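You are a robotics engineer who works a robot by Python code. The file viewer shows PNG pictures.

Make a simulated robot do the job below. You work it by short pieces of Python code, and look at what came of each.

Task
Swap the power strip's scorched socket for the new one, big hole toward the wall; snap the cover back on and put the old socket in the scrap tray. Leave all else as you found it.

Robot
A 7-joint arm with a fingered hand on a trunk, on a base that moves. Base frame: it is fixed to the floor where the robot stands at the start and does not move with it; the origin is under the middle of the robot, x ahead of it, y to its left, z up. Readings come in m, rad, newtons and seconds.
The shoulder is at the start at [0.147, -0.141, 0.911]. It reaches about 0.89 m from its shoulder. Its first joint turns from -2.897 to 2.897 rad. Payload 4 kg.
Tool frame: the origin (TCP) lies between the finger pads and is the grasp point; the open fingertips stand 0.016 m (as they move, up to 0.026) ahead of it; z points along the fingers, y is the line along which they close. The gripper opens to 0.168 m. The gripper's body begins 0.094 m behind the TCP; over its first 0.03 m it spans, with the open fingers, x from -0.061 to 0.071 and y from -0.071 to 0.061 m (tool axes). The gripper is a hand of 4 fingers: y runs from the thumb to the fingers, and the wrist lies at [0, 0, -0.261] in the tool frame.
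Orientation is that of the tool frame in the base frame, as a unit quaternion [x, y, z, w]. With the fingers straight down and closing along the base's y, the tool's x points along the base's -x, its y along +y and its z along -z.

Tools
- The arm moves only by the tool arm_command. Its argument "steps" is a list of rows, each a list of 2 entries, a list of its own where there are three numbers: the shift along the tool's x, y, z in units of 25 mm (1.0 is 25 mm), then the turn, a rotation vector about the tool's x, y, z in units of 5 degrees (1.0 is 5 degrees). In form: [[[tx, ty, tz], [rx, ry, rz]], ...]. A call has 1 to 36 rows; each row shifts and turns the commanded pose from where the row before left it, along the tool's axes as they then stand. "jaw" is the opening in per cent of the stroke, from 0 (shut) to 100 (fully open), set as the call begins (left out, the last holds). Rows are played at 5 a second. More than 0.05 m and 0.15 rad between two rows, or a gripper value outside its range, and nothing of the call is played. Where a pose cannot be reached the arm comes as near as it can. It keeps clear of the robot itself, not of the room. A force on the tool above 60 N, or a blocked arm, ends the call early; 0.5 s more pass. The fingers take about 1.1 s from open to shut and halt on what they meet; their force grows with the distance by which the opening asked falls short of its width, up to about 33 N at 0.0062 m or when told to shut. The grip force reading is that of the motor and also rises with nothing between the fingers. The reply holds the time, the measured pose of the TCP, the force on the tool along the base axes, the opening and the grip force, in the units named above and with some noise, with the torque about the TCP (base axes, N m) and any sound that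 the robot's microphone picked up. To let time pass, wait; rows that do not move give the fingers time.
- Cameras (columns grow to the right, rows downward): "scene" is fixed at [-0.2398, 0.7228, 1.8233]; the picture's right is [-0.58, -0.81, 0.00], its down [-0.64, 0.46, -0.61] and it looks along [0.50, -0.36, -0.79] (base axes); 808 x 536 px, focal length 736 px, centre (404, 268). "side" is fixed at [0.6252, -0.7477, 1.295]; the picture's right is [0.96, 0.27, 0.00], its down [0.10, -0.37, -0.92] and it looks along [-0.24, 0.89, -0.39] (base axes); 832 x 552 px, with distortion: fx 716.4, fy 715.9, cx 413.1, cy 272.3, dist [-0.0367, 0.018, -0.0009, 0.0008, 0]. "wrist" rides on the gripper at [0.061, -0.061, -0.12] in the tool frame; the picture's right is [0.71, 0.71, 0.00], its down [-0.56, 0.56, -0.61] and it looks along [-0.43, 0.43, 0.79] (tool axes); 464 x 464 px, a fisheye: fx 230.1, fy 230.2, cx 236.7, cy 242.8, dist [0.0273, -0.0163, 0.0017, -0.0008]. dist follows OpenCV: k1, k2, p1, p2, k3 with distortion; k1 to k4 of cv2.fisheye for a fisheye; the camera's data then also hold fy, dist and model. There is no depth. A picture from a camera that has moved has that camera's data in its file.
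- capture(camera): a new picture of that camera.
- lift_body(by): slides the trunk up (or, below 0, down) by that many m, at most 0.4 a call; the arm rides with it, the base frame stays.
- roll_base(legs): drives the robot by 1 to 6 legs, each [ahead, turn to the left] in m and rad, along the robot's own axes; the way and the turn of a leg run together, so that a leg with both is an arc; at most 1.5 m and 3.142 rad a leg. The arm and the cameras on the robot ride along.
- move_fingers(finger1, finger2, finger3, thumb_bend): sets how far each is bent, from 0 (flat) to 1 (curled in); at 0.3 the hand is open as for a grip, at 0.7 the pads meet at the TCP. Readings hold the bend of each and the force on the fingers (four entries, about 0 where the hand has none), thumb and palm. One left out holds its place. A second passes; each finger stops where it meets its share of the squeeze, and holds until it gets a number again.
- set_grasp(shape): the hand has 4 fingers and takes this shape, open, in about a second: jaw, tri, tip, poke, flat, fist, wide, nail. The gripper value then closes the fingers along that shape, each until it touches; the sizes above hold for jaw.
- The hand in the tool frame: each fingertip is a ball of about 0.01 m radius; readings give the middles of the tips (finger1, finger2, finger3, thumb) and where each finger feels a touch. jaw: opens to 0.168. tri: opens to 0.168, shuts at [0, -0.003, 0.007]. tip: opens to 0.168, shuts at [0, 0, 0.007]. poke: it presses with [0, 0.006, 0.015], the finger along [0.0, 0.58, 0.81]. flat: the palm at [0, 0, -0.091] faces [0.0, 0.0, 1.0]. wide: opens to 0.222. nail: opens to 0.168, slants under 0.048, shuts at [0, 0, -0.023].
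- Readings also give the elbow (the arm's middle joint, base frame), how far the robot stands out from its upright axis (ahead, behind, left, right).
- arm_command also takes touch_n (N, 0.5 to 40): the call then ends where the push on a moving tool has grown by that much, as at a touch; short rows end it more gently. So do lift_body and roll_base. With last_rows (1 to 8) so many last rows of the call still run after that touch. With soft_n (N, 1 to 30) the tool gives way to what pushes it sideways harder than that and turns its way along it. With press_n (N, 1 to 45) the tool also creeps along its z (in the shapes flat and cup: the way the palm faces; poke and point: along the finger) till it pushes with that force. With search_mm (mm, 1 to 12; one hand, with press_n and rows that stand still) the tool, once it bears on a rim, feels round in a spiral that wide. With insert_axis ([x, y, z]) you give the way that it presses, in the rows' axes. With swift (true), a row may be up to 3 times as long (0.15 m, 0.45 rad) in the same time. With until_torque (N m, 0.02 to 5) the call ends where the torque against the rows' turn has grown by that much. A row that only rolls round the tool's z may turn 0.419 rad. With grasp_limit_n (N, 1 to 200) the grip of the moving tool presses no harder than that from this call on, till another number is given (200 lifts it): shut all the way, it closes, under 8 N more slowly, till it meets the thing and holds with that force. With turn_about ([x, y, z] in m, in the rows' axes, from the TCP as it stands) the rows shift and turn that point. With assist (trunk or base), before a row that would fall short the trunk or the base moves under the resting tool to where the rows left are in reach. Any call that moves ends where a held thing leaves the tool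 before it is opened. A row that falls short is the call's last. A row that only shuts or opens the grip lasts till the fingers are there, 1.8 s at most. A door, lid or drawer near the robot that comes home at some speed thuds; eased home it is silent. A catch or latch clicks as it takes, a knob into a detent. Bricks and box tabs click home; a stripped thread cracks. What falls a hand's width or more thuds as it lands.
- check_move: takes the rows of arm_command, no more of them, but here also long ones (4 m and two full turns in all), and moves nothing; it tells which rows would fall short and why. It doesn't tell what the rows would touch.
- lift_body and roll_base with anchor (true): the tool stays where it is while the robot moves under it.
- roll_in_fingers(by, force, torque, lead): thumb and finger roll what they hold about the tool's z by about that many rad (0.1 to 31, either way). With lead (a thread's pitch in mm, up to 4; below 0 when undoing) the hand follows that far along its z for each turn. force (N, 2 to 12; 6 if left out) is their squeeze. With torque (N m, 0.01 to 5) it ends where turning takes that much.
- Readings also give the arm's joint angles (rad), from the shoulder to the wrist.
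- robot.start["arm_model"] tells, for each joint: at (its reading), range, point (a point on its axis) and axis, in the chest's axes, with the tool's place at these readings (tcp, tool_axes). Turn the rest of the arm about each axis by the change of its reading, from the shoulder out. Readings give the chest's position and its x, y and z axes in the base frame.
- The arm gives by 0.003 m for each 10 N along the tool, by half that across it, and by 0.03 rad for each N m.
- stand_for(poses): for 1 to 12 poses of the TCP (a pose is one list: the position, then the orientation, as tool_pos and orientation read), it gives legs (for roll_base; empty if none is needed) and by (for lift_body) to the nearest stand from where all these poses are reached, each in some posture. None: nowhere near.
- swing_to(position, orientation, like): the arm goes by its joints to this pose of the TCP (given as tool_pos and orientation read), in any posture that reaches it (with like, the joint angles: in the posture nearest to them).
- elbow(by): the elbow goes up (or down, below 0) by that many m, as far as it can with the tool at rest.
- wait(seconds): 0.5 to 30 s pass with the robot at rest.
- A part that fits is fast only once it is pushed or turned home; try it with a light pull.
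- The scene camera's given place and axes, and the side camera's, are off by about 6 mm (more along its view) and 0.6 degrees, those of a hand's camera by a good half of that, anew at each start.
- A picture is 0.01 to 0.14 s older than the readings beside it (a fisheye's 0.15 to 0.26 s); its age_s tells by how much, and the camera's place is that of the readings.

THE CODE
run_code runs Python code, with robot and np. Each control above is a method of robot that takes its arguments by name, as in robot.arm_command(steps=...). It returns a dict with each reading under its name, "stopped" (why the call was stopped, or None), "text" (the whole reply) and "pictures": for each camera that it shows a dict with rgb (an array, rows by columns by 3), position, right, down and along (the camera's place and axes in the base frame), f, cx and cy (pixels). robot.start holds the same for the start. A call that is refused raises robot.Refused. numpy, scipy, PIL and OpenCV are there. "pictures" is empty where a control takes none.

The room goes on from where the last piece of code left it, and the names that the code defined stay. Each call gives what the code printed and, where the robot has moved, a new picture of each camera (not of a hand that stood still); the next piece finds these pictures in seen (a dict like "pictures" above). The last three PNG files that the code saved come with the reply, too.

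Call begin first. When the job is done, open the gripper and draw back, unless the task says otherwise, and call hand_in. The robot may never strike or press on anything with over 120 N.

Request:
begin()

```text
The code runs in /workdir/runs/start0.
time: 0.0
tool_pos: [0.3875, -0.0119, 1.0031]
orientation: [0.0, 1.0, 0.001, 0.001]
force: [-0.3, -0.1, 0.4]
moment: [-0.04, -0.04, 0.02]
gripper_width: 0.1676
finger_force: 0.1
shape: jaw
bend: [0.3, 0.3, 0.3, 0.3]
finger forces: [0.0, 0.0, 0.0, 0.0, 0.0, 0.0]
fingertips: [[0.0927, -0.0006, 0.0073], [-0.0001, 0.0932, 0.0074], [-0.0933, -0.0004, 0.0069], [0.0001, -0.0923, 0.0071]]
joint angles: [1.016, -1.513, -0.199, 1.864, 0.0, 1.477, -1.075]
elbow: [0.1302, -0.1493, 1.2552]
trunk travel left (down, up): [-0.475, 0.115]
robot x, y, heading: [0.0012, -0.0005, -0.0]
stands out: [0.491, 0.255, 0.267, 0.267]
chest position: [-0.0005, -0.0009, 0.9909]
chest axes: [[1.0, 0.0, 0.0], [0.0, 1.0, 0.0], [0.0, 0.0, 1.0]]
at 0 s; pictures: scene, wrist, side
```

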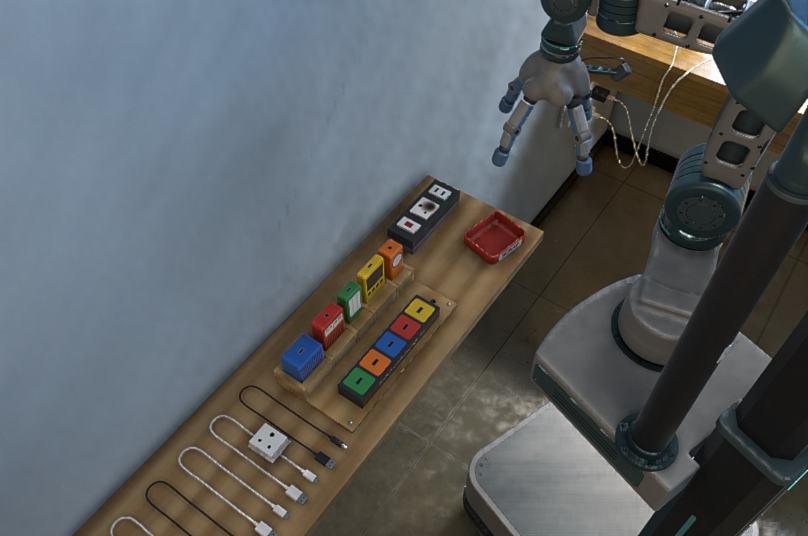

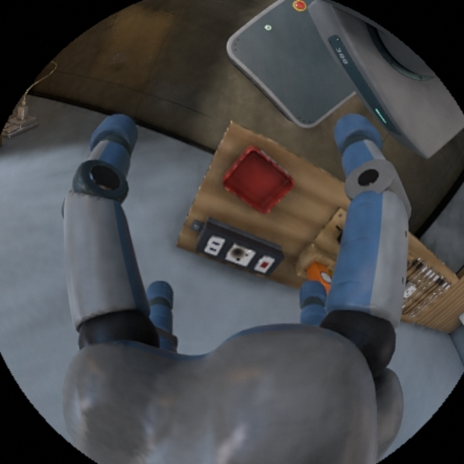

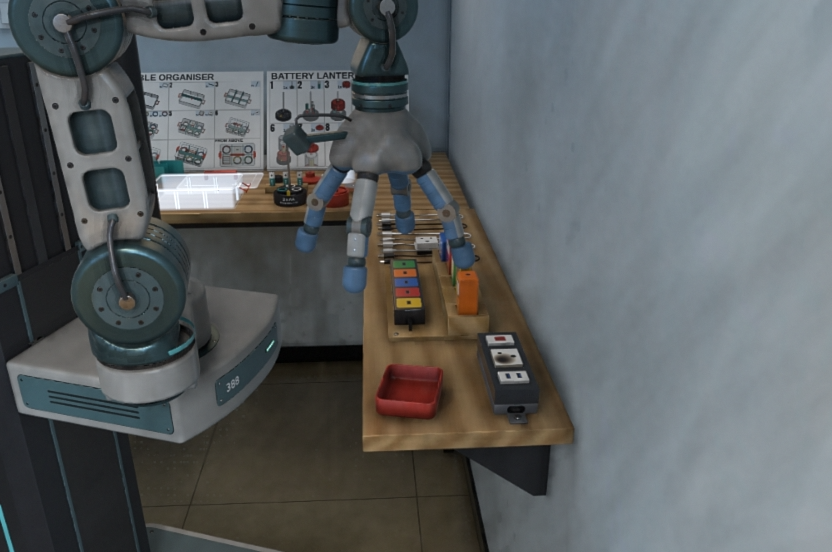

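```python
from PIL import Image
import cv2, json
print(robot.start.keys())
P=robot.start['pictures']
for k,v in P.items():
    print(k,{a:(b if a!='rgb' else b.shape) for a,b in v.items()})
print(robot.start['arm_model'])
def crop(pic,box,s,name):
    im=Image.fromarray(pic['rgb'] if isinstance(pic,dict) else pic).crop(box)
    im=im.resize((int(im.width*s),int(im.height*s)),Image.BICUBIC); im.save(name)
crop(P['scene'],(370,160,550,280),6,'a.png')
crop(P['side'],(360,310,580,460),5,'b.png')
crop(P['scene'],(200,370,380,520),6,'c.png')
```

```text
dict_keys(['stopped', 'text', 'time', 'tool_pos', 'orientation', 'force', 'moment', 'gripper_width', 'finger_force', 'shape', 'bend', 'finger forces', 'fingertips', 'joint angles', 'elbow', 'trunk travel left (down, up)', 'robot x, y, heading', 'stands out', 'chest position', 'chest axes', 'pictures', 'arm_model'])
scene {'position': array([-0.2398,  0.7228,  1.8233]), 'right': array([-0.5833, -0.8123,  0.    ]), 'down': array([-0.6408,  0.4601, -0.6146]), 'along': array([ 0.4992, -0.3585, -0.7889]), 'f': 736.3, 'cx': 404.0, 'cy': 268.0, 'age_s': 0.04, 'rgb': (536, 808, 3)}
wrist {'position': array([ 0.3245, -0.0739,  1.1233]), 'right': array([-7.075e-01,  7.067e-01, -7.000e-04]), 'down': array([0.5573, 0.5585, 0.6144]), 'along': array([ 0.4347,  0.4343, -0.789 ]), 'f': 230.1, 'cx': 236.7, 'cy': 242.8, 'fy': 230.2, 'dist': array([ 0.0273, -0.0163,  0.0017, -0.0008]), 'model': 'fisheye', 'age_s': 0.207, 'rgb': (464, 464, 3)}
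side {'position': array([ 0.6252, -0.7477,  1.295 ]), 'right': array([0.9641, 0.2655, 0.    ]), 'down': array([ 0.1023, -0.3716, -0.9227]), 'along': array([-0.245 ,  0.8896, -0.3854]), 'f': 716.4, 'cx': 413.1, 'cy': 272.3, 'fy': 715.9, 'dist': array([-0.0367,  0.018 , -0.0009,  0.0008,  0.    ]), 'model': 'radial', 'age_s': 0.047, 'rgb': (552, 832, 3)}
{'at': [1.01613, -1.5125, -0.19897, 1.86471, 0.00017, 1.47585, -1.0746], 'range': [[-2.86234, 2.86234], [-2.35619, 2.35619], [-1.46608, 2.05949], [0.03491, 2.56563], [-1.46608, 1.46608], [-2.00713, 2.00713], [-3.00197, 3.00197]], 'point': [[0.06, 0.0, -0.1597], [0.1474, -0.1411, -0.0797], [0.1474, -0.1411, 0.0001], [0.1328, -0.149, 0.2643], [0.321, -0.0471, 0.28], [0.3865, -0.0116, 0.2729], [0.3865, -0.0116, 0.2029]], 'axis': [[0.0, 0.0, -1.0], [0.0, 0.0, -1.0], [-0.4763, 0.8793, 0.0], [-0.4763, 0.8793, 0.0], [-0.0834, -0.0452, -0.9955], [-0.4762, 0.8794, 0.0], [0.0, 0.0, -1.0]], 'slides': [False, False, False, False, False, False, False], 'tcp': [0.3865, -0.0116, 0.0121], 'tool_axes': [[-1.0, -0.0001, 0.0], [-0.0001, 1.0, 0.0], [0.0, 0.0, -1.0]]}
at 0 s; pictures: a.png, b.png, c.png
```

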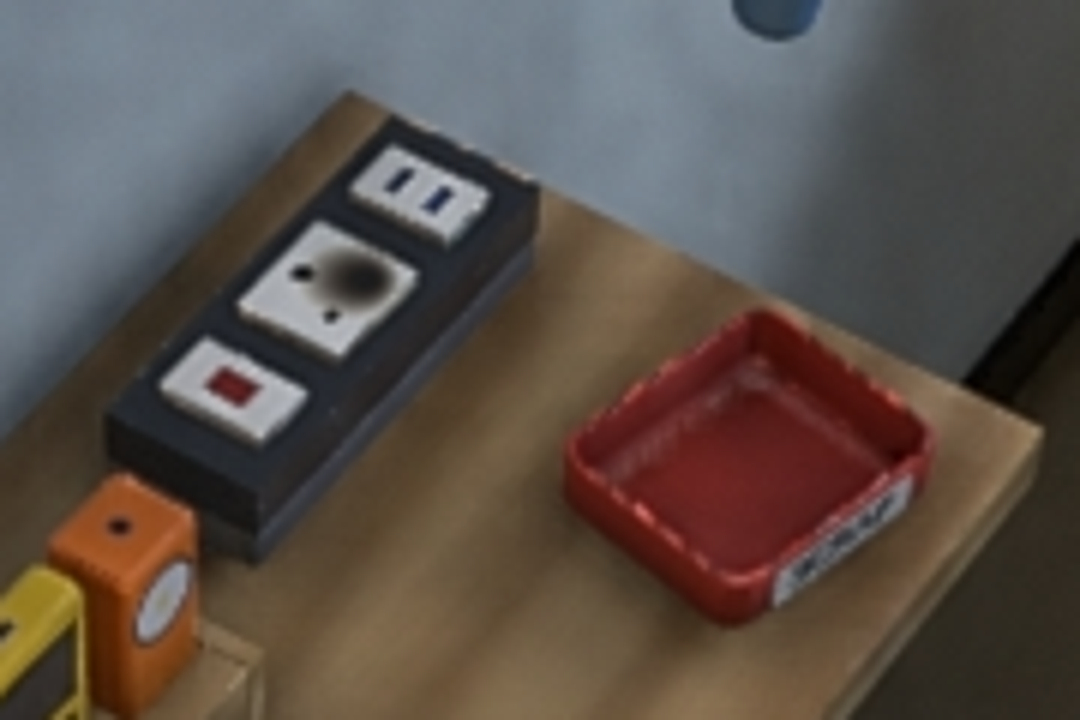

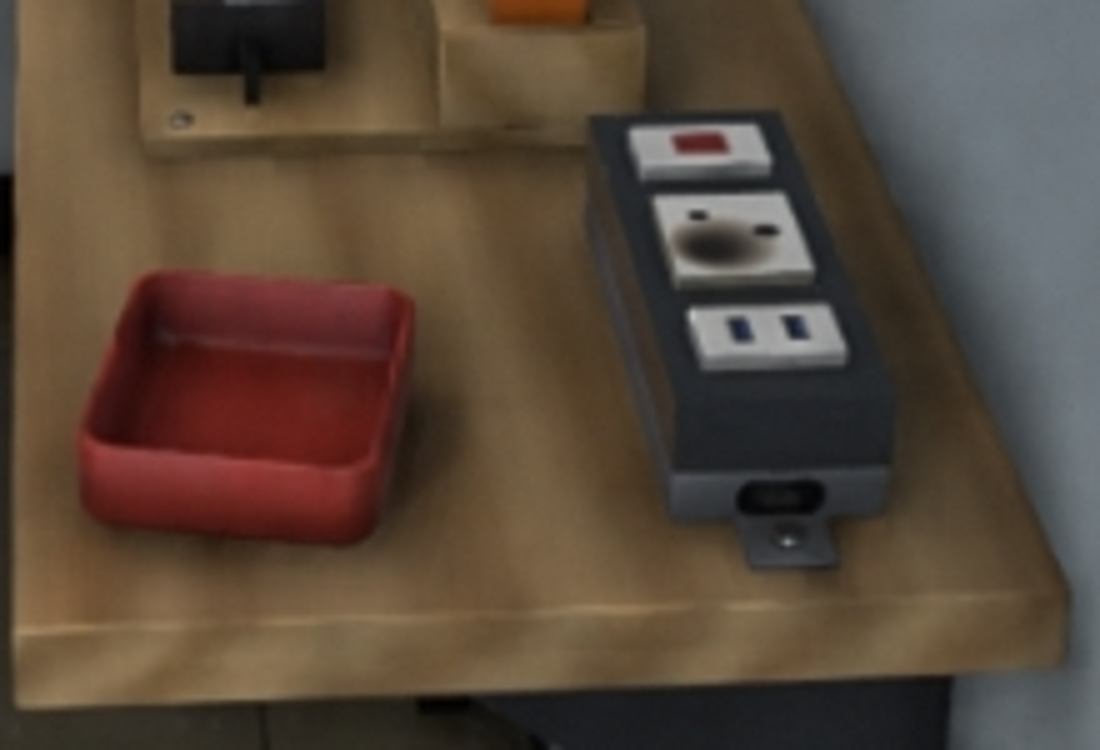

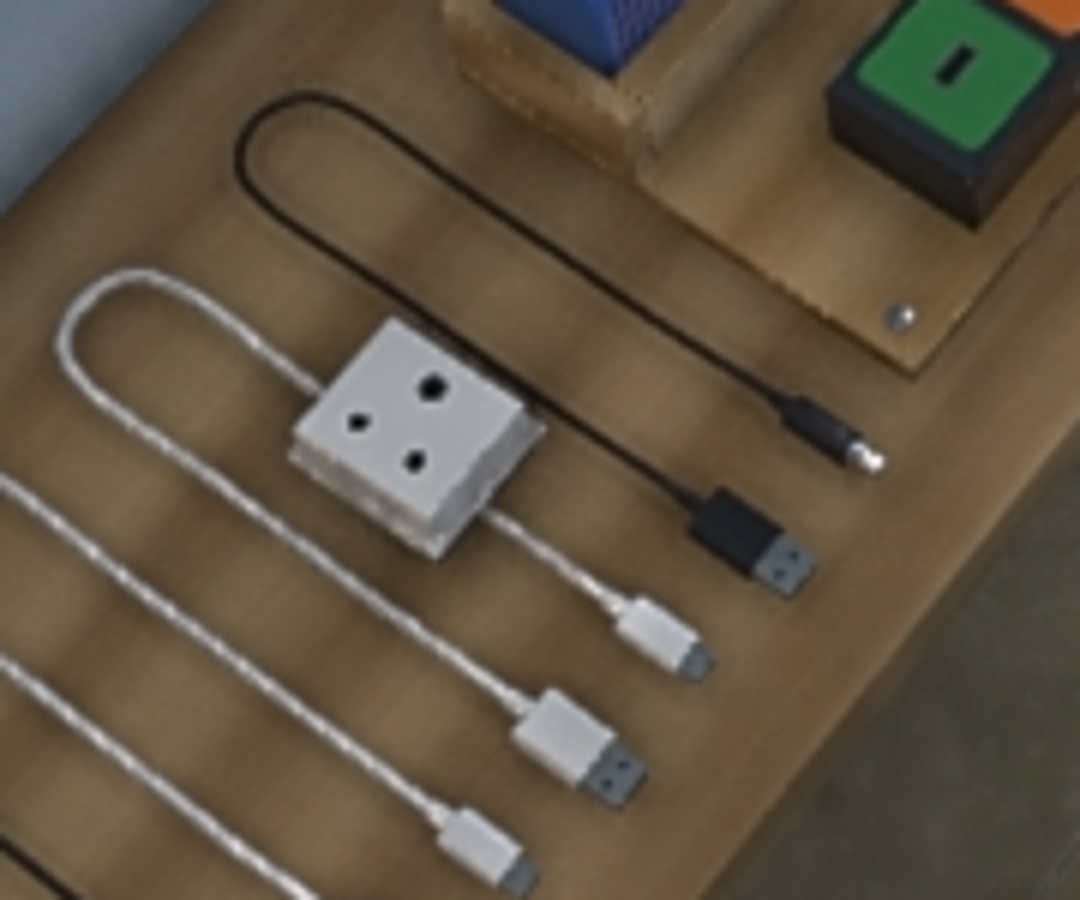

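```python
from scipy.spatial.transform import Rotation as Rot
def camR(p): return np.array([p['right'],p['down'],p['along']])
def ray(p,uv):
    uv=np.array(uv,float)
    K=np.array([[p['f'],0,p['cx']],[0,p.get('fy',p['f']),p['cy']],[0,0,1]])
    m=p.get('model')
    if m=='fisheye':
        x=cv2.fisheye.undistortPoints(uv.reshape(1,1,2),K,np.array(p['dist'],float).reshape(4,1)).ravel()
    elif m=='radial':
        x=cv2.undistortPoints(uv.reshape(1,1,2),K,np.array(p['dist'],float)).ravel()
    else: x=(uv-[p['cx'],p['cy']])/p['f']
    d=camR(p).T@np.array([x[0],x[1],1.]); return np.array(p['position'],float),d/np.linalg.norm(d)
def proj(p,X):
    X=np.atleast_2d(np.array(X,float)); c=(X-p['position'])@camR(p).T
    fx=p['f'];fy=p.get('fy',fx);m=p.get('model')
    if m=='fisheye':
        r=np.hypot(c[:,0],c[:,1]);th=np.arctan2(r,c[:,2]);k=p['dist']
        td=th*(1+k[0]*th**2+k[1]*th**4+k[2]*th**6+k[3]*th**8)
        x=c[:,0]/np.maximum(r,1e-9)*td;y=c[:,1]/np.maximum(r,1e-9)*td
    else:
        x=c[:,0]/c[:,2];y=c[:,1]/c[:,2]
        if m=='radial':
            k1,k2,p1,p2,k3=p['dist'];r2=x*x+y*y;s=1+k1*r2+k2*r2**2+k3*r2**3
            x,y=x*s+2*p1*x*y+p2*(r2+2*x*x),y*s+p1*(r2+2*y*y)+2*p2*x*y
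    return np.c_[fx*x+p['cx'],fy*y+p['cy']]
def tri(obs):
    A=np.zeros((3,3));b=np.zeros(3);rs=[ray(p,uv) for p,uv in obs]
    for o,d in rs:
        M=np.eye(3)-np.outer(d,d);A+=M;b+=M@o
    X=np.linalg.solve(A,b)
    return X,[round(float(np.linalg.norm(np.cross(X-o,d))),4) for o,d in rs]
def onz(p,uv,z):
    o,d=ray(p,uv);return o+d*(z-o[2])/d[2]
np.set_printoptions(precision=4,suppress=True)
sc=lambda u,v:(370+u/6-.5,160+v/6-.5)
sd=lambda u,v:(360+u/5-.5,310+v/5-.5)
pts={'table corner front':((1042,430),(15,632)),'table corner wall':((350,92),(1065,592)),
'cover -y front':((540,185),(678,405)),'cover -y wall':((392,115),(893,398)),'cover +y front':((258,495),(590,116)),'cover +y wall':((105,415),(778,112)),
'bighole':((301,272),(766,231)),'smallhole':((331,316),(698,215)),'switch':((234,385),(700,143)),
'sock a':((418,272),(677,277)),'sock b':((320,220),(815,268)),'sock c':((238,302),(782,192)),'sock d':((340,352),(653,196))}
for k,(a,b) in pts.items():
    print(k,*tri([(P['scene'],sc(*a)),(P['side'],sd(*b))]))
crop(P['side'],(370,200,480,290),9,'a.png')
crop(P['wrist'],(160,110,360,310),5,'b.png')
```

```text
table corner front [ 0.3586 -0.0332  0.7507] [0.0029, 0.0029]
table corner wall [0.614  0.054  0.7495] [0.0051, 0.0051]
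cover -y front [0.5115 0.0547 0.7896] [0.0043, 0.0043]
cover -y wall [0.5654 0.0738 0.7889] [0.0043, 0.0043]
cover +y front [0.4588 0.2067 0.7909] [0.0049, 0.0049]
cover +y wall [0.5133 0.2255 0.7901] [0.005, 0.005]
bighole [0.5218 0.1432 0.7951] [0.0042, 0.0042]
smallhole [0.5015 0.1469 0.7952] [0.0046, 0.0046]
switch [0.4953 0.1889 0.7959] [0.0046, 0.0046]
sock a [0.5012 0.1126 0.794 ] [0.0045, 0.0045]
sock b [0.5373 0.1249 0.7952] [0.005, 0.005]
sock c [0.523  0.1669 0.7952] [0.0042, 0.0042]
sock d [0.4873 0.1539 0.7956] [0.0045, 0.0045]
at 0 s; pictures: a.png, b.png
```

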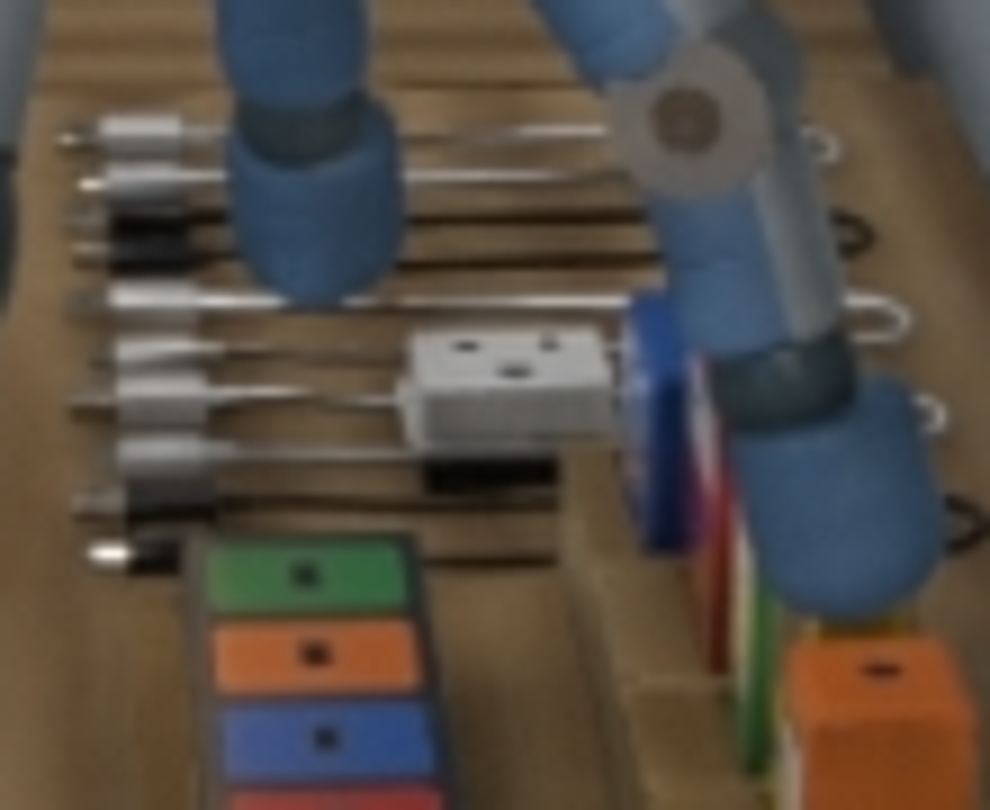

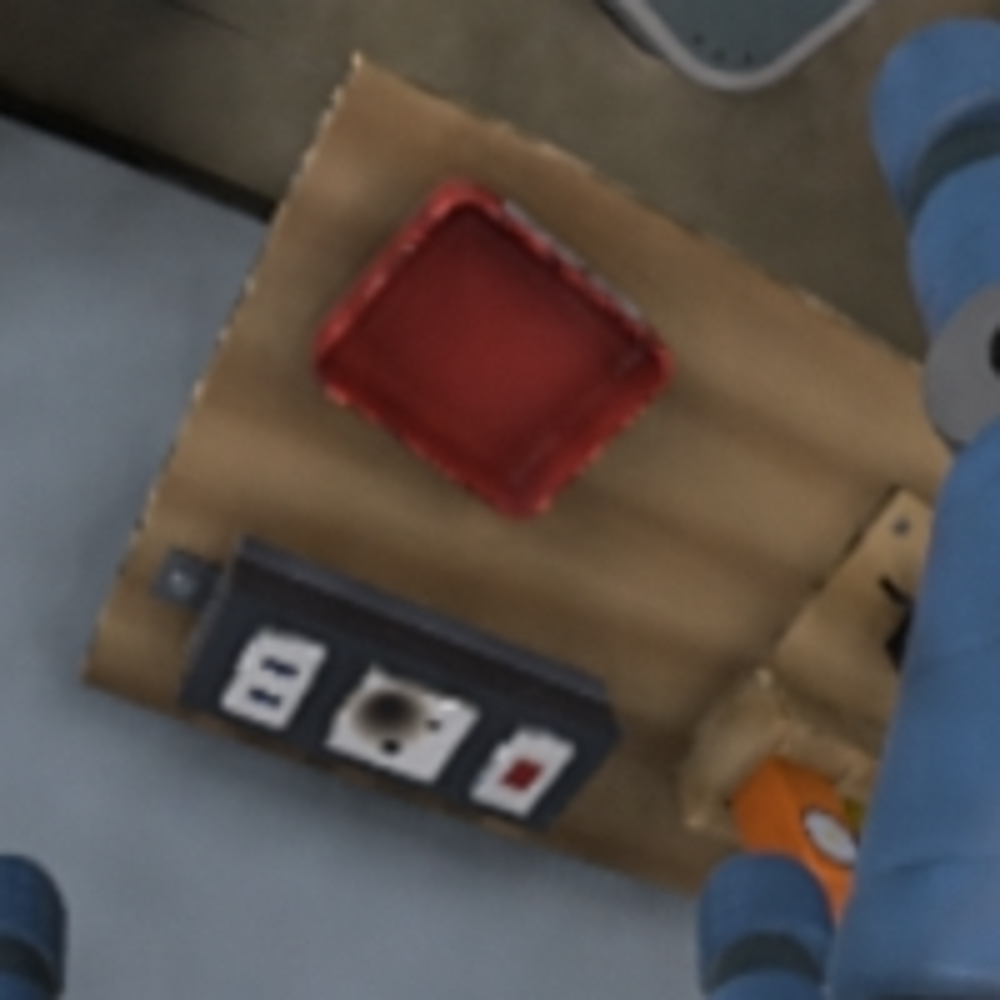

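```python
sc2=lambda u,v:(200+u/6-.5,370+v/6-.5)
sd2=lambda u,v:(370+u/9-.5,200+v/9-.5)
th=np.radians(19.0)
U=np.array([np.cos(th),np.sin(th),0]);V=np.array([-np.sin(th),np.cos(th),0]);Z=np.array([0,0,1.])
S=np.array([U,V,Z])
for k,(a,b) in {'big':((432,388),(515,371)),'s1':((358,421),(549,343)),'s2':((415,461),(465,346)),'c1':((527,405),(418,392)),'c2':((392,318),(612,390)),'c3':((295,432),(598,330)),'c4':((430,525),(412,333))}.items():
    X,e=tri([(P['scene'],sc2(*a)),(P['side'],sd2(*b))]);print(k,X,S@X,e)
for k,(a,b) in pts.items():
    X,e=tri([(P['scene'],sc(*a)),(P['side'],sd(*b))]);print(k,S@X)
for k,(a,b) in {'orange top':((120,525),(880,670))}.items():
    X,e=tri([(P['scene'],sc(*a)),(P['side'],sd2(*b))]);print(k,S@X,e)
for uv in [(760,305),(940,435),(735,580),(560,450)]:
    print('tray',S@onz(P['scene'],sc(*uv),0.772))
print(robot.start['text'])
```

```text
big [0.2794 0.6022 0.7825] [0.4602 0.4784 0.7825] [0.0034, 0.0034]
s1 [0.2825 0.6218 0.7827] [0.4695 0.496  0.7827] [0.0035, 0.0035]
s2 [0.2642 0.6154 0.7826] [0.4502 0.4958 0.7826] [0.0032, 0.0032]
c1 [0.2613 0.5848 0.7819] [0.4374 0.4678 0.7819] [0.0032, 0.0032]
c2 [0.303  0.6006 0.7808] [0.4821 0.4692 0.7808] [0.0032, 0.0032]
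c3 [0.2902 0.6362 0.7814] [0.4816 0.5071 0.7814] [0.004, 0.004]
c4 [0.2487 0.621  0.7819] [0.4374 0.5062 0.7819] [0.0045, 0.0045]
table corner front [ 0.3282 -0.1481  0.7507]
table corner wall [ 0.5981 -0.1488  0.7495]
cover -y front [ 0.5014 -0.1148  0.7896]
cover -y wall [ 0.5586 -0.1143  0.7889]
cover +y front [0.5011 0.046  0.7909]
cover +y wall [0.5587 0.0461 0.7901]
bighole [ 0.5399 -0.0345  0.7951]
smallhole [ 0.522  -0.0244  0.7952]
switch [0.5298 0.0173 0.7959]
sock a [ 0.5106 -0.0567  0.794 ]
sock b [ 0.5486 -0.0568  0.7952]
sock c [ 0.5488 -0.0124  0.7952]
sock d [ 0.5109 -0.0131  0.7956]
orange top [0.4949 0.1229 0.8558] [0.0038, 0.0038]
tray [ 0.4185 -0.1245  0.772 ]
tray [ 0.3441 -0.1098  0.772 ]
tray [ 0.3663 -0.0225  0.772 ]
tray [ 0.438  -0.0356  0.772 ]
time: 0.0
tool_pos: [0.3875, -0.0119, 1.0031]
orientation: [0.0, 1.0, 0.001, 0.001]
force: [-0.3, -0.1, 0.4]
moment: [-0.04, -0.04, 0.02]
gripper_width: 0.1676
finger_force: 0.1
shape: jaw
bend: [0.3, 0.3, 0.3, 0.3]
finger forces: [0.0, 0.0, 0.0, 0.0, 0.0, 0.0]
fingertips: [[0.0927, -0.0006, 0.0073], [-0.0001, 0.0932, 0.0074], [-0.0933, -0.0004, 0.0069], [0.0001, -0.0923, 0.0071]]
joint angles: [1.016, -1.513, -0.199, 1.864, 0.0, 1.477, -1.075]
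elbow: [0.1302, -0.1493, 1.2552]
trunk travel left (down, up): [-0.475, 0.115]
robot x, y, heading: [0.0012, -0.0005, -0.0]
stands out: [0.491, 0.255, 0.267, 0.267]
chest position: [-0.0005, -0.0009, 0.9909]
chest axes: [[1.0, 0.0, 0.0], [0.0, 1.0, 0.0], [0.0, 0.0, 1.0]]
at 0 s; pictures: none, as the robot has not moved
```

```python
def Rtool(psi,tilt=0,tilt_u=0):
    # psi: direction of tool y in the shelf frame (deg, 0 = toward wall); tilt: fingers lean toward wall (about v)
    a=np.radians(psi);y=np.cos(a)*U+np.sin(a)*V;z=-Z;x=np.cross(y,z)
    R=np.array([x,y,z]).T
    return Rot.from_rotvec(U*np.radians(tilt_u)).as_matrix()@Rot.from_rotvec(-V*np.radians(tilt)).as_matrix()@R
def W(p): return S.T@np.array(p,float)
last=robot.start; LOG=[]
def pose(r=None):
    r=r or last
    return np.array(r['tool_pos']),Rot.from_quat(r['orientation']).as_matrix()
def show(r,tips=False):
    p,R=pose(r);Rs=S@R
    print('t',r['time'],'stop',r['stopped'],'| uvz',S@p,'psi %.2f'%np.degrees(np.arctan2(Rs[1,1],Rs[0,1])),'zax',Rs[:,2],'| F',np.round(S@np.array(r['force']),1),'M',np.round(S@np.array(r['moment']),2),'| w',r['gripper_width'],'ff',r['finger forces'])
    ex=[l for l in r['text'].split('\n') if not any(l.startswith(k) for k in ['time','tool_pos','orientation','force:','moment:','gripper_width','finger_force','shape','bend','finger forces','fingertips','joint angles','elbow','trunk travel','robot x','stands out','chest'])]
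    if ex: print('   ',ex)
    if tips: print('   bend',r['bend'],'tips',r['fingertips'],'q',r['joint angles'])
def rows_to(p0,R0,p1,R1,step=0.02,astep=0.1,n=None):
    rv=Rot.from_matrix(R0.T@R1).as_rotvec()
    n=n or max(1,int(np.ceil(max(np.linalg.norm(p1-p0)/step,np.linalg.norm(rv)/astep))))
    rows=[];R=R0.copy()
    for i in range(n):
        rows.append([list(map(float,R.T@(p1-p0)/n/0.025)),list(map(float,rv/n/np.radians(5)))])
        R=R@Rot.from_rotvec(rv/n).as_matrix()
    return rows
ZR=[[0,0,0],[0,0,0]]
def cmd(rows,quiet=False,**kw):
    global last
    last=robot.arm_command(steps=rows,**kw);LOG.append(last)
    if not quiet: show(last)
    return last
def go(uvz,R=None,step=0.02,astep=0.1,hold=0,quiet=False,**kw):
    p0,R0=pose();R=R0 if R is None else R
    rows=rows_to(p0,R0,W(uvz),R,step,astep)+[ZR]*hold
    while rows:
        r=cmd(rows[:36],quiet,**kw);rows=rows[36:]
        if r['stopped']:break
    return r
def do(name,tips=True,**kw):
    global last
    last=getattr(robot,name)(**kw);LOG.append(last);show(last,tips);return last
def cap(c):
    r=robot.capture(camera=c);return r['pictures'][c]
r=go([0.40,-0.05,1.0],Rtool(0))
print(r['text']);print(r['pictures'].keys())
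```

```text
t 3.2 stop None | uvz [ 0.3993 -0.0496  1.0005] psi -0.20 zax [ 0.0012 -0.0016 -1.    ] | F [-0.2 -1.3 -0.4] M [0.01 0.01 0.02] | w 0.1676 ff [0.0, 0.0, 0.0, 0.1, 0.1, 0.1]
    ["joints allow a turn about the tool's z of: [2.618, -3.316]"]
time: 3.2
tool_pos: [0.3937, 0.0831, 1.0005]
orientation: [0.582, 0.813, 0.0, 0.001]
force: [0.2, -1.3, -0.4]
moment: [0.01, 0.01, 0.02]
gripper_width: 0.1676
finger_force: 0.1
shape: jaw
bend: [0.3, 0.3, 0.3, 0.3]
finger forces: [0.0, 0.0, 0.0, 0.1, 0.1, 0.1]
fingertips: [[0.0927, -0.0006, 0.0073], [-0.0001, 0.0932, 0.0074], [-0.0933, -0.0004, 0.0069], [0.0001, -0.0923, 0.0071]]
joint angles: [0.771, -1.522, -0.122, 1.796, 0.016, 1.466, 0.407]
elbow: [0.1801, -0.1148, 1.2544]
joints allow a turn about the tool's z of: [2.618, -3.316]
trunk travel left (down, up): [-0.475, 0.115]
robot x, y, heading: [0.0012, -0.0005, -0.0]
stands out: [0.496, 0.255, 0.267, 0.267]
chest position: [-0.0006, -0.001, 0.9909]
chest axes: [[1.0, 0.0, 0.0001], [0.0, 1.0, 0.0001], [-0.0001, -0.0001, 1.0]]
dict_keys([])
at 3 s; pictures: scene, wrist, side
```

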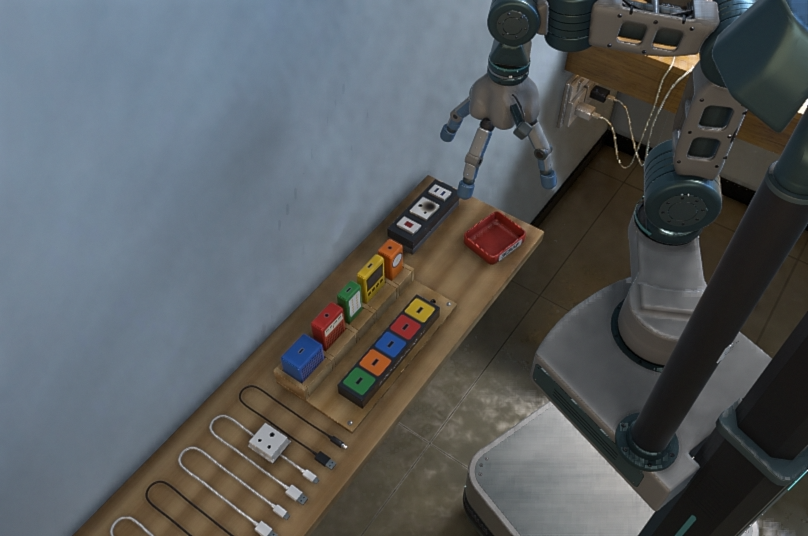

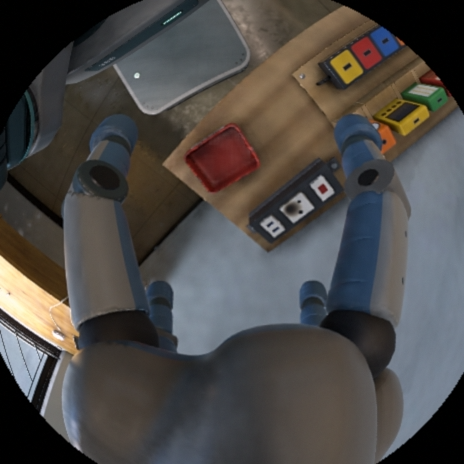

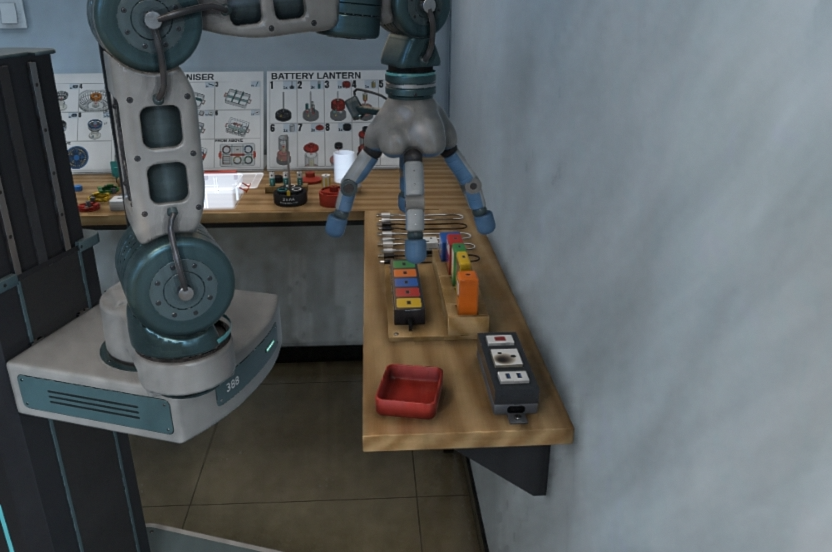

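```python
VIEWS=[seen['wrist']]
def handpic(name=None):
    p=cap('side');pp,R=pose();c=proj(p,pp-R[:,2]*0.07)[0]
    im=Image.fromarray(p['rgb']).crop((int(c[0]-110),int(c[1]-110),int(c[0]+110),int(c[1]+110))).resize((550,550),Image.BICUBIC)
    return p,im
def mosaic(ims,cols,name):
    w,h=ims[0].size;rows=(len(ims)+cols-1)//cols
    M=Image.new('RGB',(w*cols,h*rows))
    for i,im in enumerate(ims):M.paste(im,((i%cols)*w,(i//cols)*h))
    M.save(name)
ims=[];HP={}
for shape,jaws in [('jaw',[45,20]),('tip',[45,22]),('nail',[40,22])]:
    do('set_grasp',shape=shape)
    for j in jaws:
        r=cmd([ZR]*3,jaw=j,quiet=True);show(r,True)
        p,im=handpic();ims.append(im);HP[(shape,j)]=(p,r)
mosaic(ims,3,'a.png')
```

```text
t 4.1 stop None | uvz [ 0.3994 -0.0496  1.0005] psi 0.06 zax [ 0.0028 -0.0005 -1.    ] | F [-0.7  0.2  0.3] M [-0.02  0.04 -0.02] | w 0.1676 ff [0.1, 0.0, 0.0, 0.0, 0.1, 0.1]
   bend [0.3, 0.3, 0.3, 0.3] tips [[0.0927, -0.0006, 0.0073], [-0.0001, 0.0932, 0.0074], [-0.0933, -0.0004, 0.0069], [0.0001, -0.0923, 0.0071]] q [0.771, -1.522, -0.122, 1.798, 0.01, 1.466, 0.408]
t 6.4 stop None | uvz [ 0.3994 -0.0496  1.0005] psi 0.06 zax [ 0.0028 -0.0005 -1.    ] | F [-0.8  0.5  0.3] M [-0.05  0.03 -0.01] | w 0.0748 ff [0.0, 0.0, 0.0, 0.1, 0.0, 0.1]
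    ['mean force: [0.2, 0.0, 0.06]', "joints allow a turn about the tool's z of: [2.618, -3.316]"]
   bend [0.52, 0.52, 0.52, 0.52] tips [[0.047, 0.0, 0.0069], [-0.0003, 0.0457, 0.0062], [-0.0461, 0.0001, 0.0068], [-0.0001, -0.0472, 0.0064]] q [0.771, -1.522, -0.122, 1.798, 0.01, 1.466, 0.408]
t 8.2 stop None | uvz [ 0.3994 -0.0496  1.0005] psi 0.06 zax [ 0.0028 -0.0005 -1.    ] | F [ 0.9 -0.5  0.3] M [-0.   -0.01  0.02] | w 0.0336 ff [0.1, 0.0, 0.0, 0.0, 0.0, 0.1]
    ['mean force: [0.04, 0.07, -0.21]', "joints allow a turn about the tool's z of: [2.618, -3.316]"]
   bend [0.62, 0.62, 0.62, 0.62] tips [[0.0254, -0.0006, 0.0057], [-0.0008, 0.0261, 0.0065], [-0.0261, -0.0003, 0.0062], [-0.0004, -0.0259, 0.0068]] q [0.771, -1.522, -0.122, 1.798, 0.01, 1.466, 0.408]
t 9.2 stop None | uvz [ 0.3994 -0.0496  1.0005] psi 0.06 zax [ 0.0028 -0.0005 -1.    ] | F [0.3 0.2 0.1] M [-0.   -0.01  0.02] | w 0.1665 ff [0.0, 0.1, 0.0, 0.0, 0.0, 0.0]
   bend [0.13, 0.31, 0.13, 0.3] tips [[0.1151, 0.0004, -0.0055], [0.0004, 0.092, 0.0064], [-0.115, 0.0001, -0.005], [0.0001, -0.0925, 0.0069]] q [0.771, -1.522, -0.122, 1.798, 0.01, 1.466, 0.408]
t 11.4 stop None | uvz [ 0.3994 -0.0496  1.0005] psi 0.06 zax [ 0.0028 -0.0005 -1.    ] | F [-0.6 -0.1 -0.7] M [-0.01  0.    0.01] | w 0.075 ff [0.1, 0.1, 0.0, 0.0, 0.0, 0.0]
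    ['mean force: [-0.03, -0.02, -0.19]', "joints allow a turn about the tool's z of: [2.618, -3.316]"]
   bend [0.04, 0.52, 0.05, 0.52] tips [[0.1247, -0.0001, -0.0127], [0.0002, 0.0467, 0.007], [-0.1244, 0.0, -0.0123], [-0.0002, -0.0469, 0.0069]] q [0.771, -1.522, -0.122, 1.798, 0.01, 1.466, 0.408]
t 13.1 stop None | uvz [ 0.3994 -0.0496  1.0005] psi 0.06 zax [ 0.0028 -0.0005 -1.    ] | F [-0.3 -0.2  0.2] M [ 0.02 -0.01 -0.02] | w 0.037 ff [0.0, 0.0, 0.0, 0.0, 0.0, 0.0]
    ['mean force: [-0.05, 0.16, -0.13]', "joints allow a turn about the tool's z of: [2.618, -3.316]"]
   bend [0.05, 0.62, 0.05, 0.61] tips [[0.1241, 0.0, -0.013], [0.0001, 0.028, 0.0065], [-0.1239, -0.0004, -0.0133], [0.0003, -0.0275, 0.0071]] q [0.771, -1.522, -0.122, 1.798, 0.01, 1.466, 0.408]
t 13.9 stop None | uvz [ 0.3994 -0.0496  1.0005] psi 0.06 zax [ 0.0028 -0.0005 -1.    ] | F [-0.6 -0.1  0.2] M [ 0.02 -0.01  0.04] | w 0.1676 ff [0.0, 0.0, 0.0, 0.0, 0.1, 0.0]
   bend [0.05, 0.31, 0.05, 0.3] tips [[0.1241, 0.0, -0.013], [-0.0002, 0.0924, 0.0068], [-0.1239, -0.0004, -0.0133], [-0.0003, -0.093, 0.0067]] q [0.771, -1.522, -0.122, 1.798, 0.01, 1.466, 0.408]
t 16.4 stop None | uvz [ 0.3994 -0.0496  1.0005] psi 0.06 zax [ 0.0028 -0.0005 -1.    ] | F [-0.1  0.4  0.2] M [ 0.01 -0.03 -0.01] | w 0.0678 ff [0.0, 0.0, 0.1, 0.0, 0.1, 0.0]
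    ['mean force: [0.1, -0.07, -0.08]', "joints allow a turn about the tool's z of: [2.618, -3.316]"]
   bend [0.09, 0.6, 0.1, 0.51] tips [[0.1189, 0.0005, -0.0084], [0.0005, 0.0324, 0.0003], [-0.1186, 0.0006, -0.0091], [-0.0002, -0.0368, -0.0005]] q [0.771, -1.522, -0.122, 1.798, 0.01, 1.466, 0.408]
t 17.6 stop None | uvz [ 0.3994 -0.0496  1.0005] psi 0.06 zax [ 0.0028 -0.0005 -1.    ] | F [-1.1 -0.9  0.5] M [-0.02 -0.02  0.02] | w 0.0371 ff [0.1, 0.1, 0.0, 0.0, 0.0, 0.1]
    ['mean force: [0.04, -0.09, 0.03]', "joints allow a turn about the tool's z of: [2.618, -3.316]"]
   bend [0.05, 0.68, 0.04, 0.45] tips [[0.1235, 0.0, -0.0136], [0.0008, 0.0267, -0.0248], [-0.1232, 0.0001, -0.0128], [0.0003, -0.0276, -0.0231]] q [0.771, -1.522, -0.122, 1.798, 0.01, 1.466, 0.408]
at 18 s; pictures: scene, wrist, side, a.png
```

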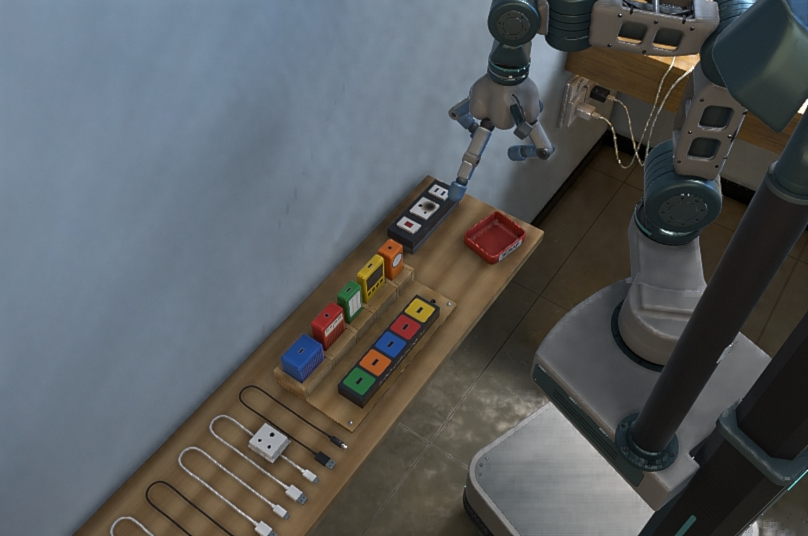

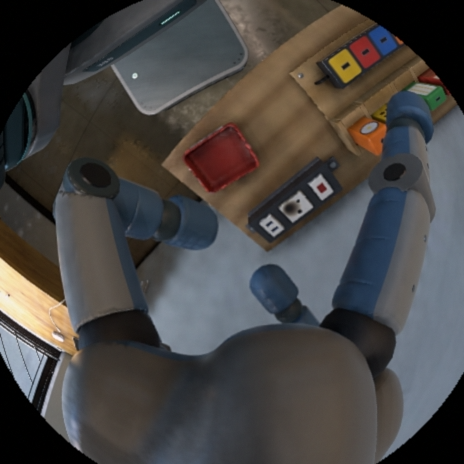

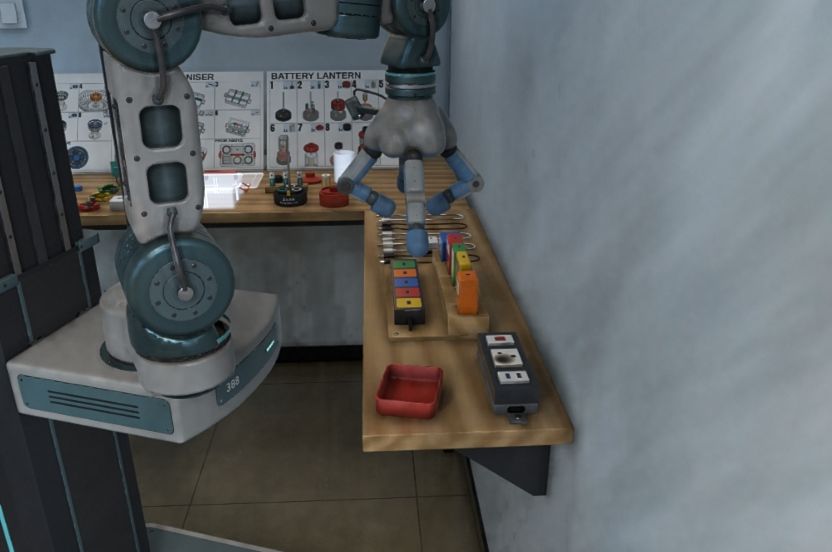

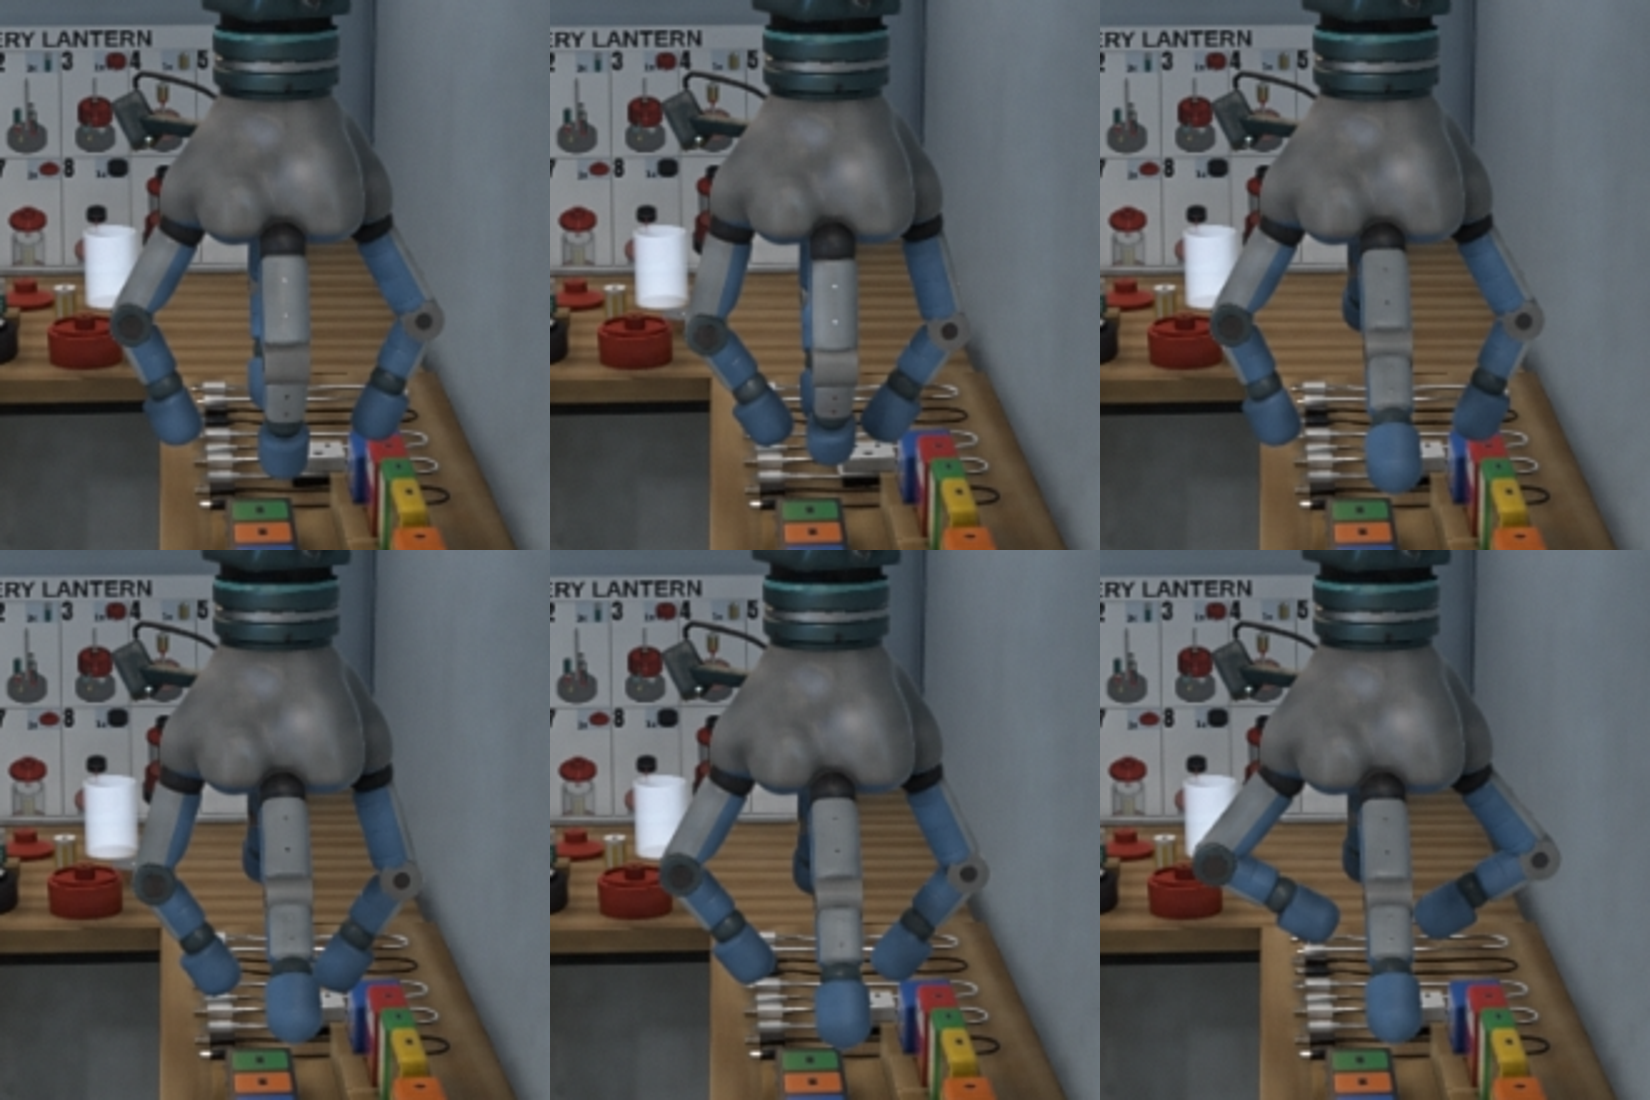

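```python
do('set_grasp',shape='jaw',tips=False)
def snap(tag=None):
    r=do('wait',seconds=0.5,tips=False) if False else robot.wait(seconds=0.5)
    rr=robot.capture(camera='wrist');p=rr['pictures']['wrist'];p['tcp']=pose(r);p['tag']=tag;VIEWS.append(p);return p
def around(p,uvz,half,size):
    c=proj(p,W(uvz))[0];x0,y0=int(c[0]-half),int(c[1]-half)
    return Image.fromarray(p['rgb']).crop((x0,y0,x0+2*half,y0+2*half)).resize((size,size),Image.BICUBIC)
VIEWS=[]
ims=[]
for uvz,psi in [([0.47,-0.05,0.92],0),([0.47,-0.05,0.86],0),([0.49,-0.04,0.84],45),([0.47,-0.05,0.86],90)]:
    go(uvz,Rtool(psi));p=snap((uvz,psi));ims.append(around(p,[0.53,-0.0345,0.78],130,780))
mosaic(ims,2,'a.png')
```

```text
t 18.6 stop None | uvz [ 0.3994 -0.0496  1.0005] psi 0.06 zax [ 0.0028 -0.0005 -1.    ] | F [ 0.6 -0.1 -0.5] M [ 0.01 -0.03  0.04] | w 0.167 ff [0.1, 0.0, 0.0, 0.0, 0.0, 0.0]
t 20.2 stop None | uvz [ 0.4687 -0.0477  0.9193] psi -0.04 zax [-0.0084  0.0014 -1.    ] | F [ 0.5 -0.4 -0.7] M [0.02 0.02 0.03] | w 0.1678 ff [0.0, 0.0, 0.0, 0.0, 0.0, 0.0]
    ["joints allow a turn about the tool's z of: [2.618, -3.316]"]
t 21.8 stop None | uvz [ 0.471  -0.0519  0.8605] psi 0.12 zax [ 0.0035 -0.0049 -1.    ] | F [-0.2  0.5 -0.1] M [-0.02  0.03 -0.03] | w 0.1678 ff [0.1, 0.0, 0.1, 0.0, 0.0, 0.1]
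    ["joints allow a turn about the tool's z of: [2.618, -3.316]"]
t 24.3 stop None | uvz [ 0.4895 -0.0402  0.8401] psi 44.76 zax [-0.0028 -0.0006 -1.    ] | F [ 0.3 -0.2 -0.7] M [0.03 0.01 0.  ] | w 0.1678 ff [0.0, 0.2, 0.0, 0.0, 0.0, 0.0]
    ["joints allow a turn about the tool's z of: [3.491, -2.443]"]
t 26.7 stop None | uvz [ 0.4692 -0.052   0.8592] psi 90.11 zax [ 0.003   0.0056 -1.    ] | F [-0.4  0.4 -0.5] M [-0.04 -0.02 -0.02] | w 0.1678 ff [0.0, 0.0, 0.0, 0.0, 0.0, 0.0]
    ["joints allow a turn about the tool's z of: [4.189, -1.745]"]
at 27 s; pictures: scene, wrist, side, a.png
```

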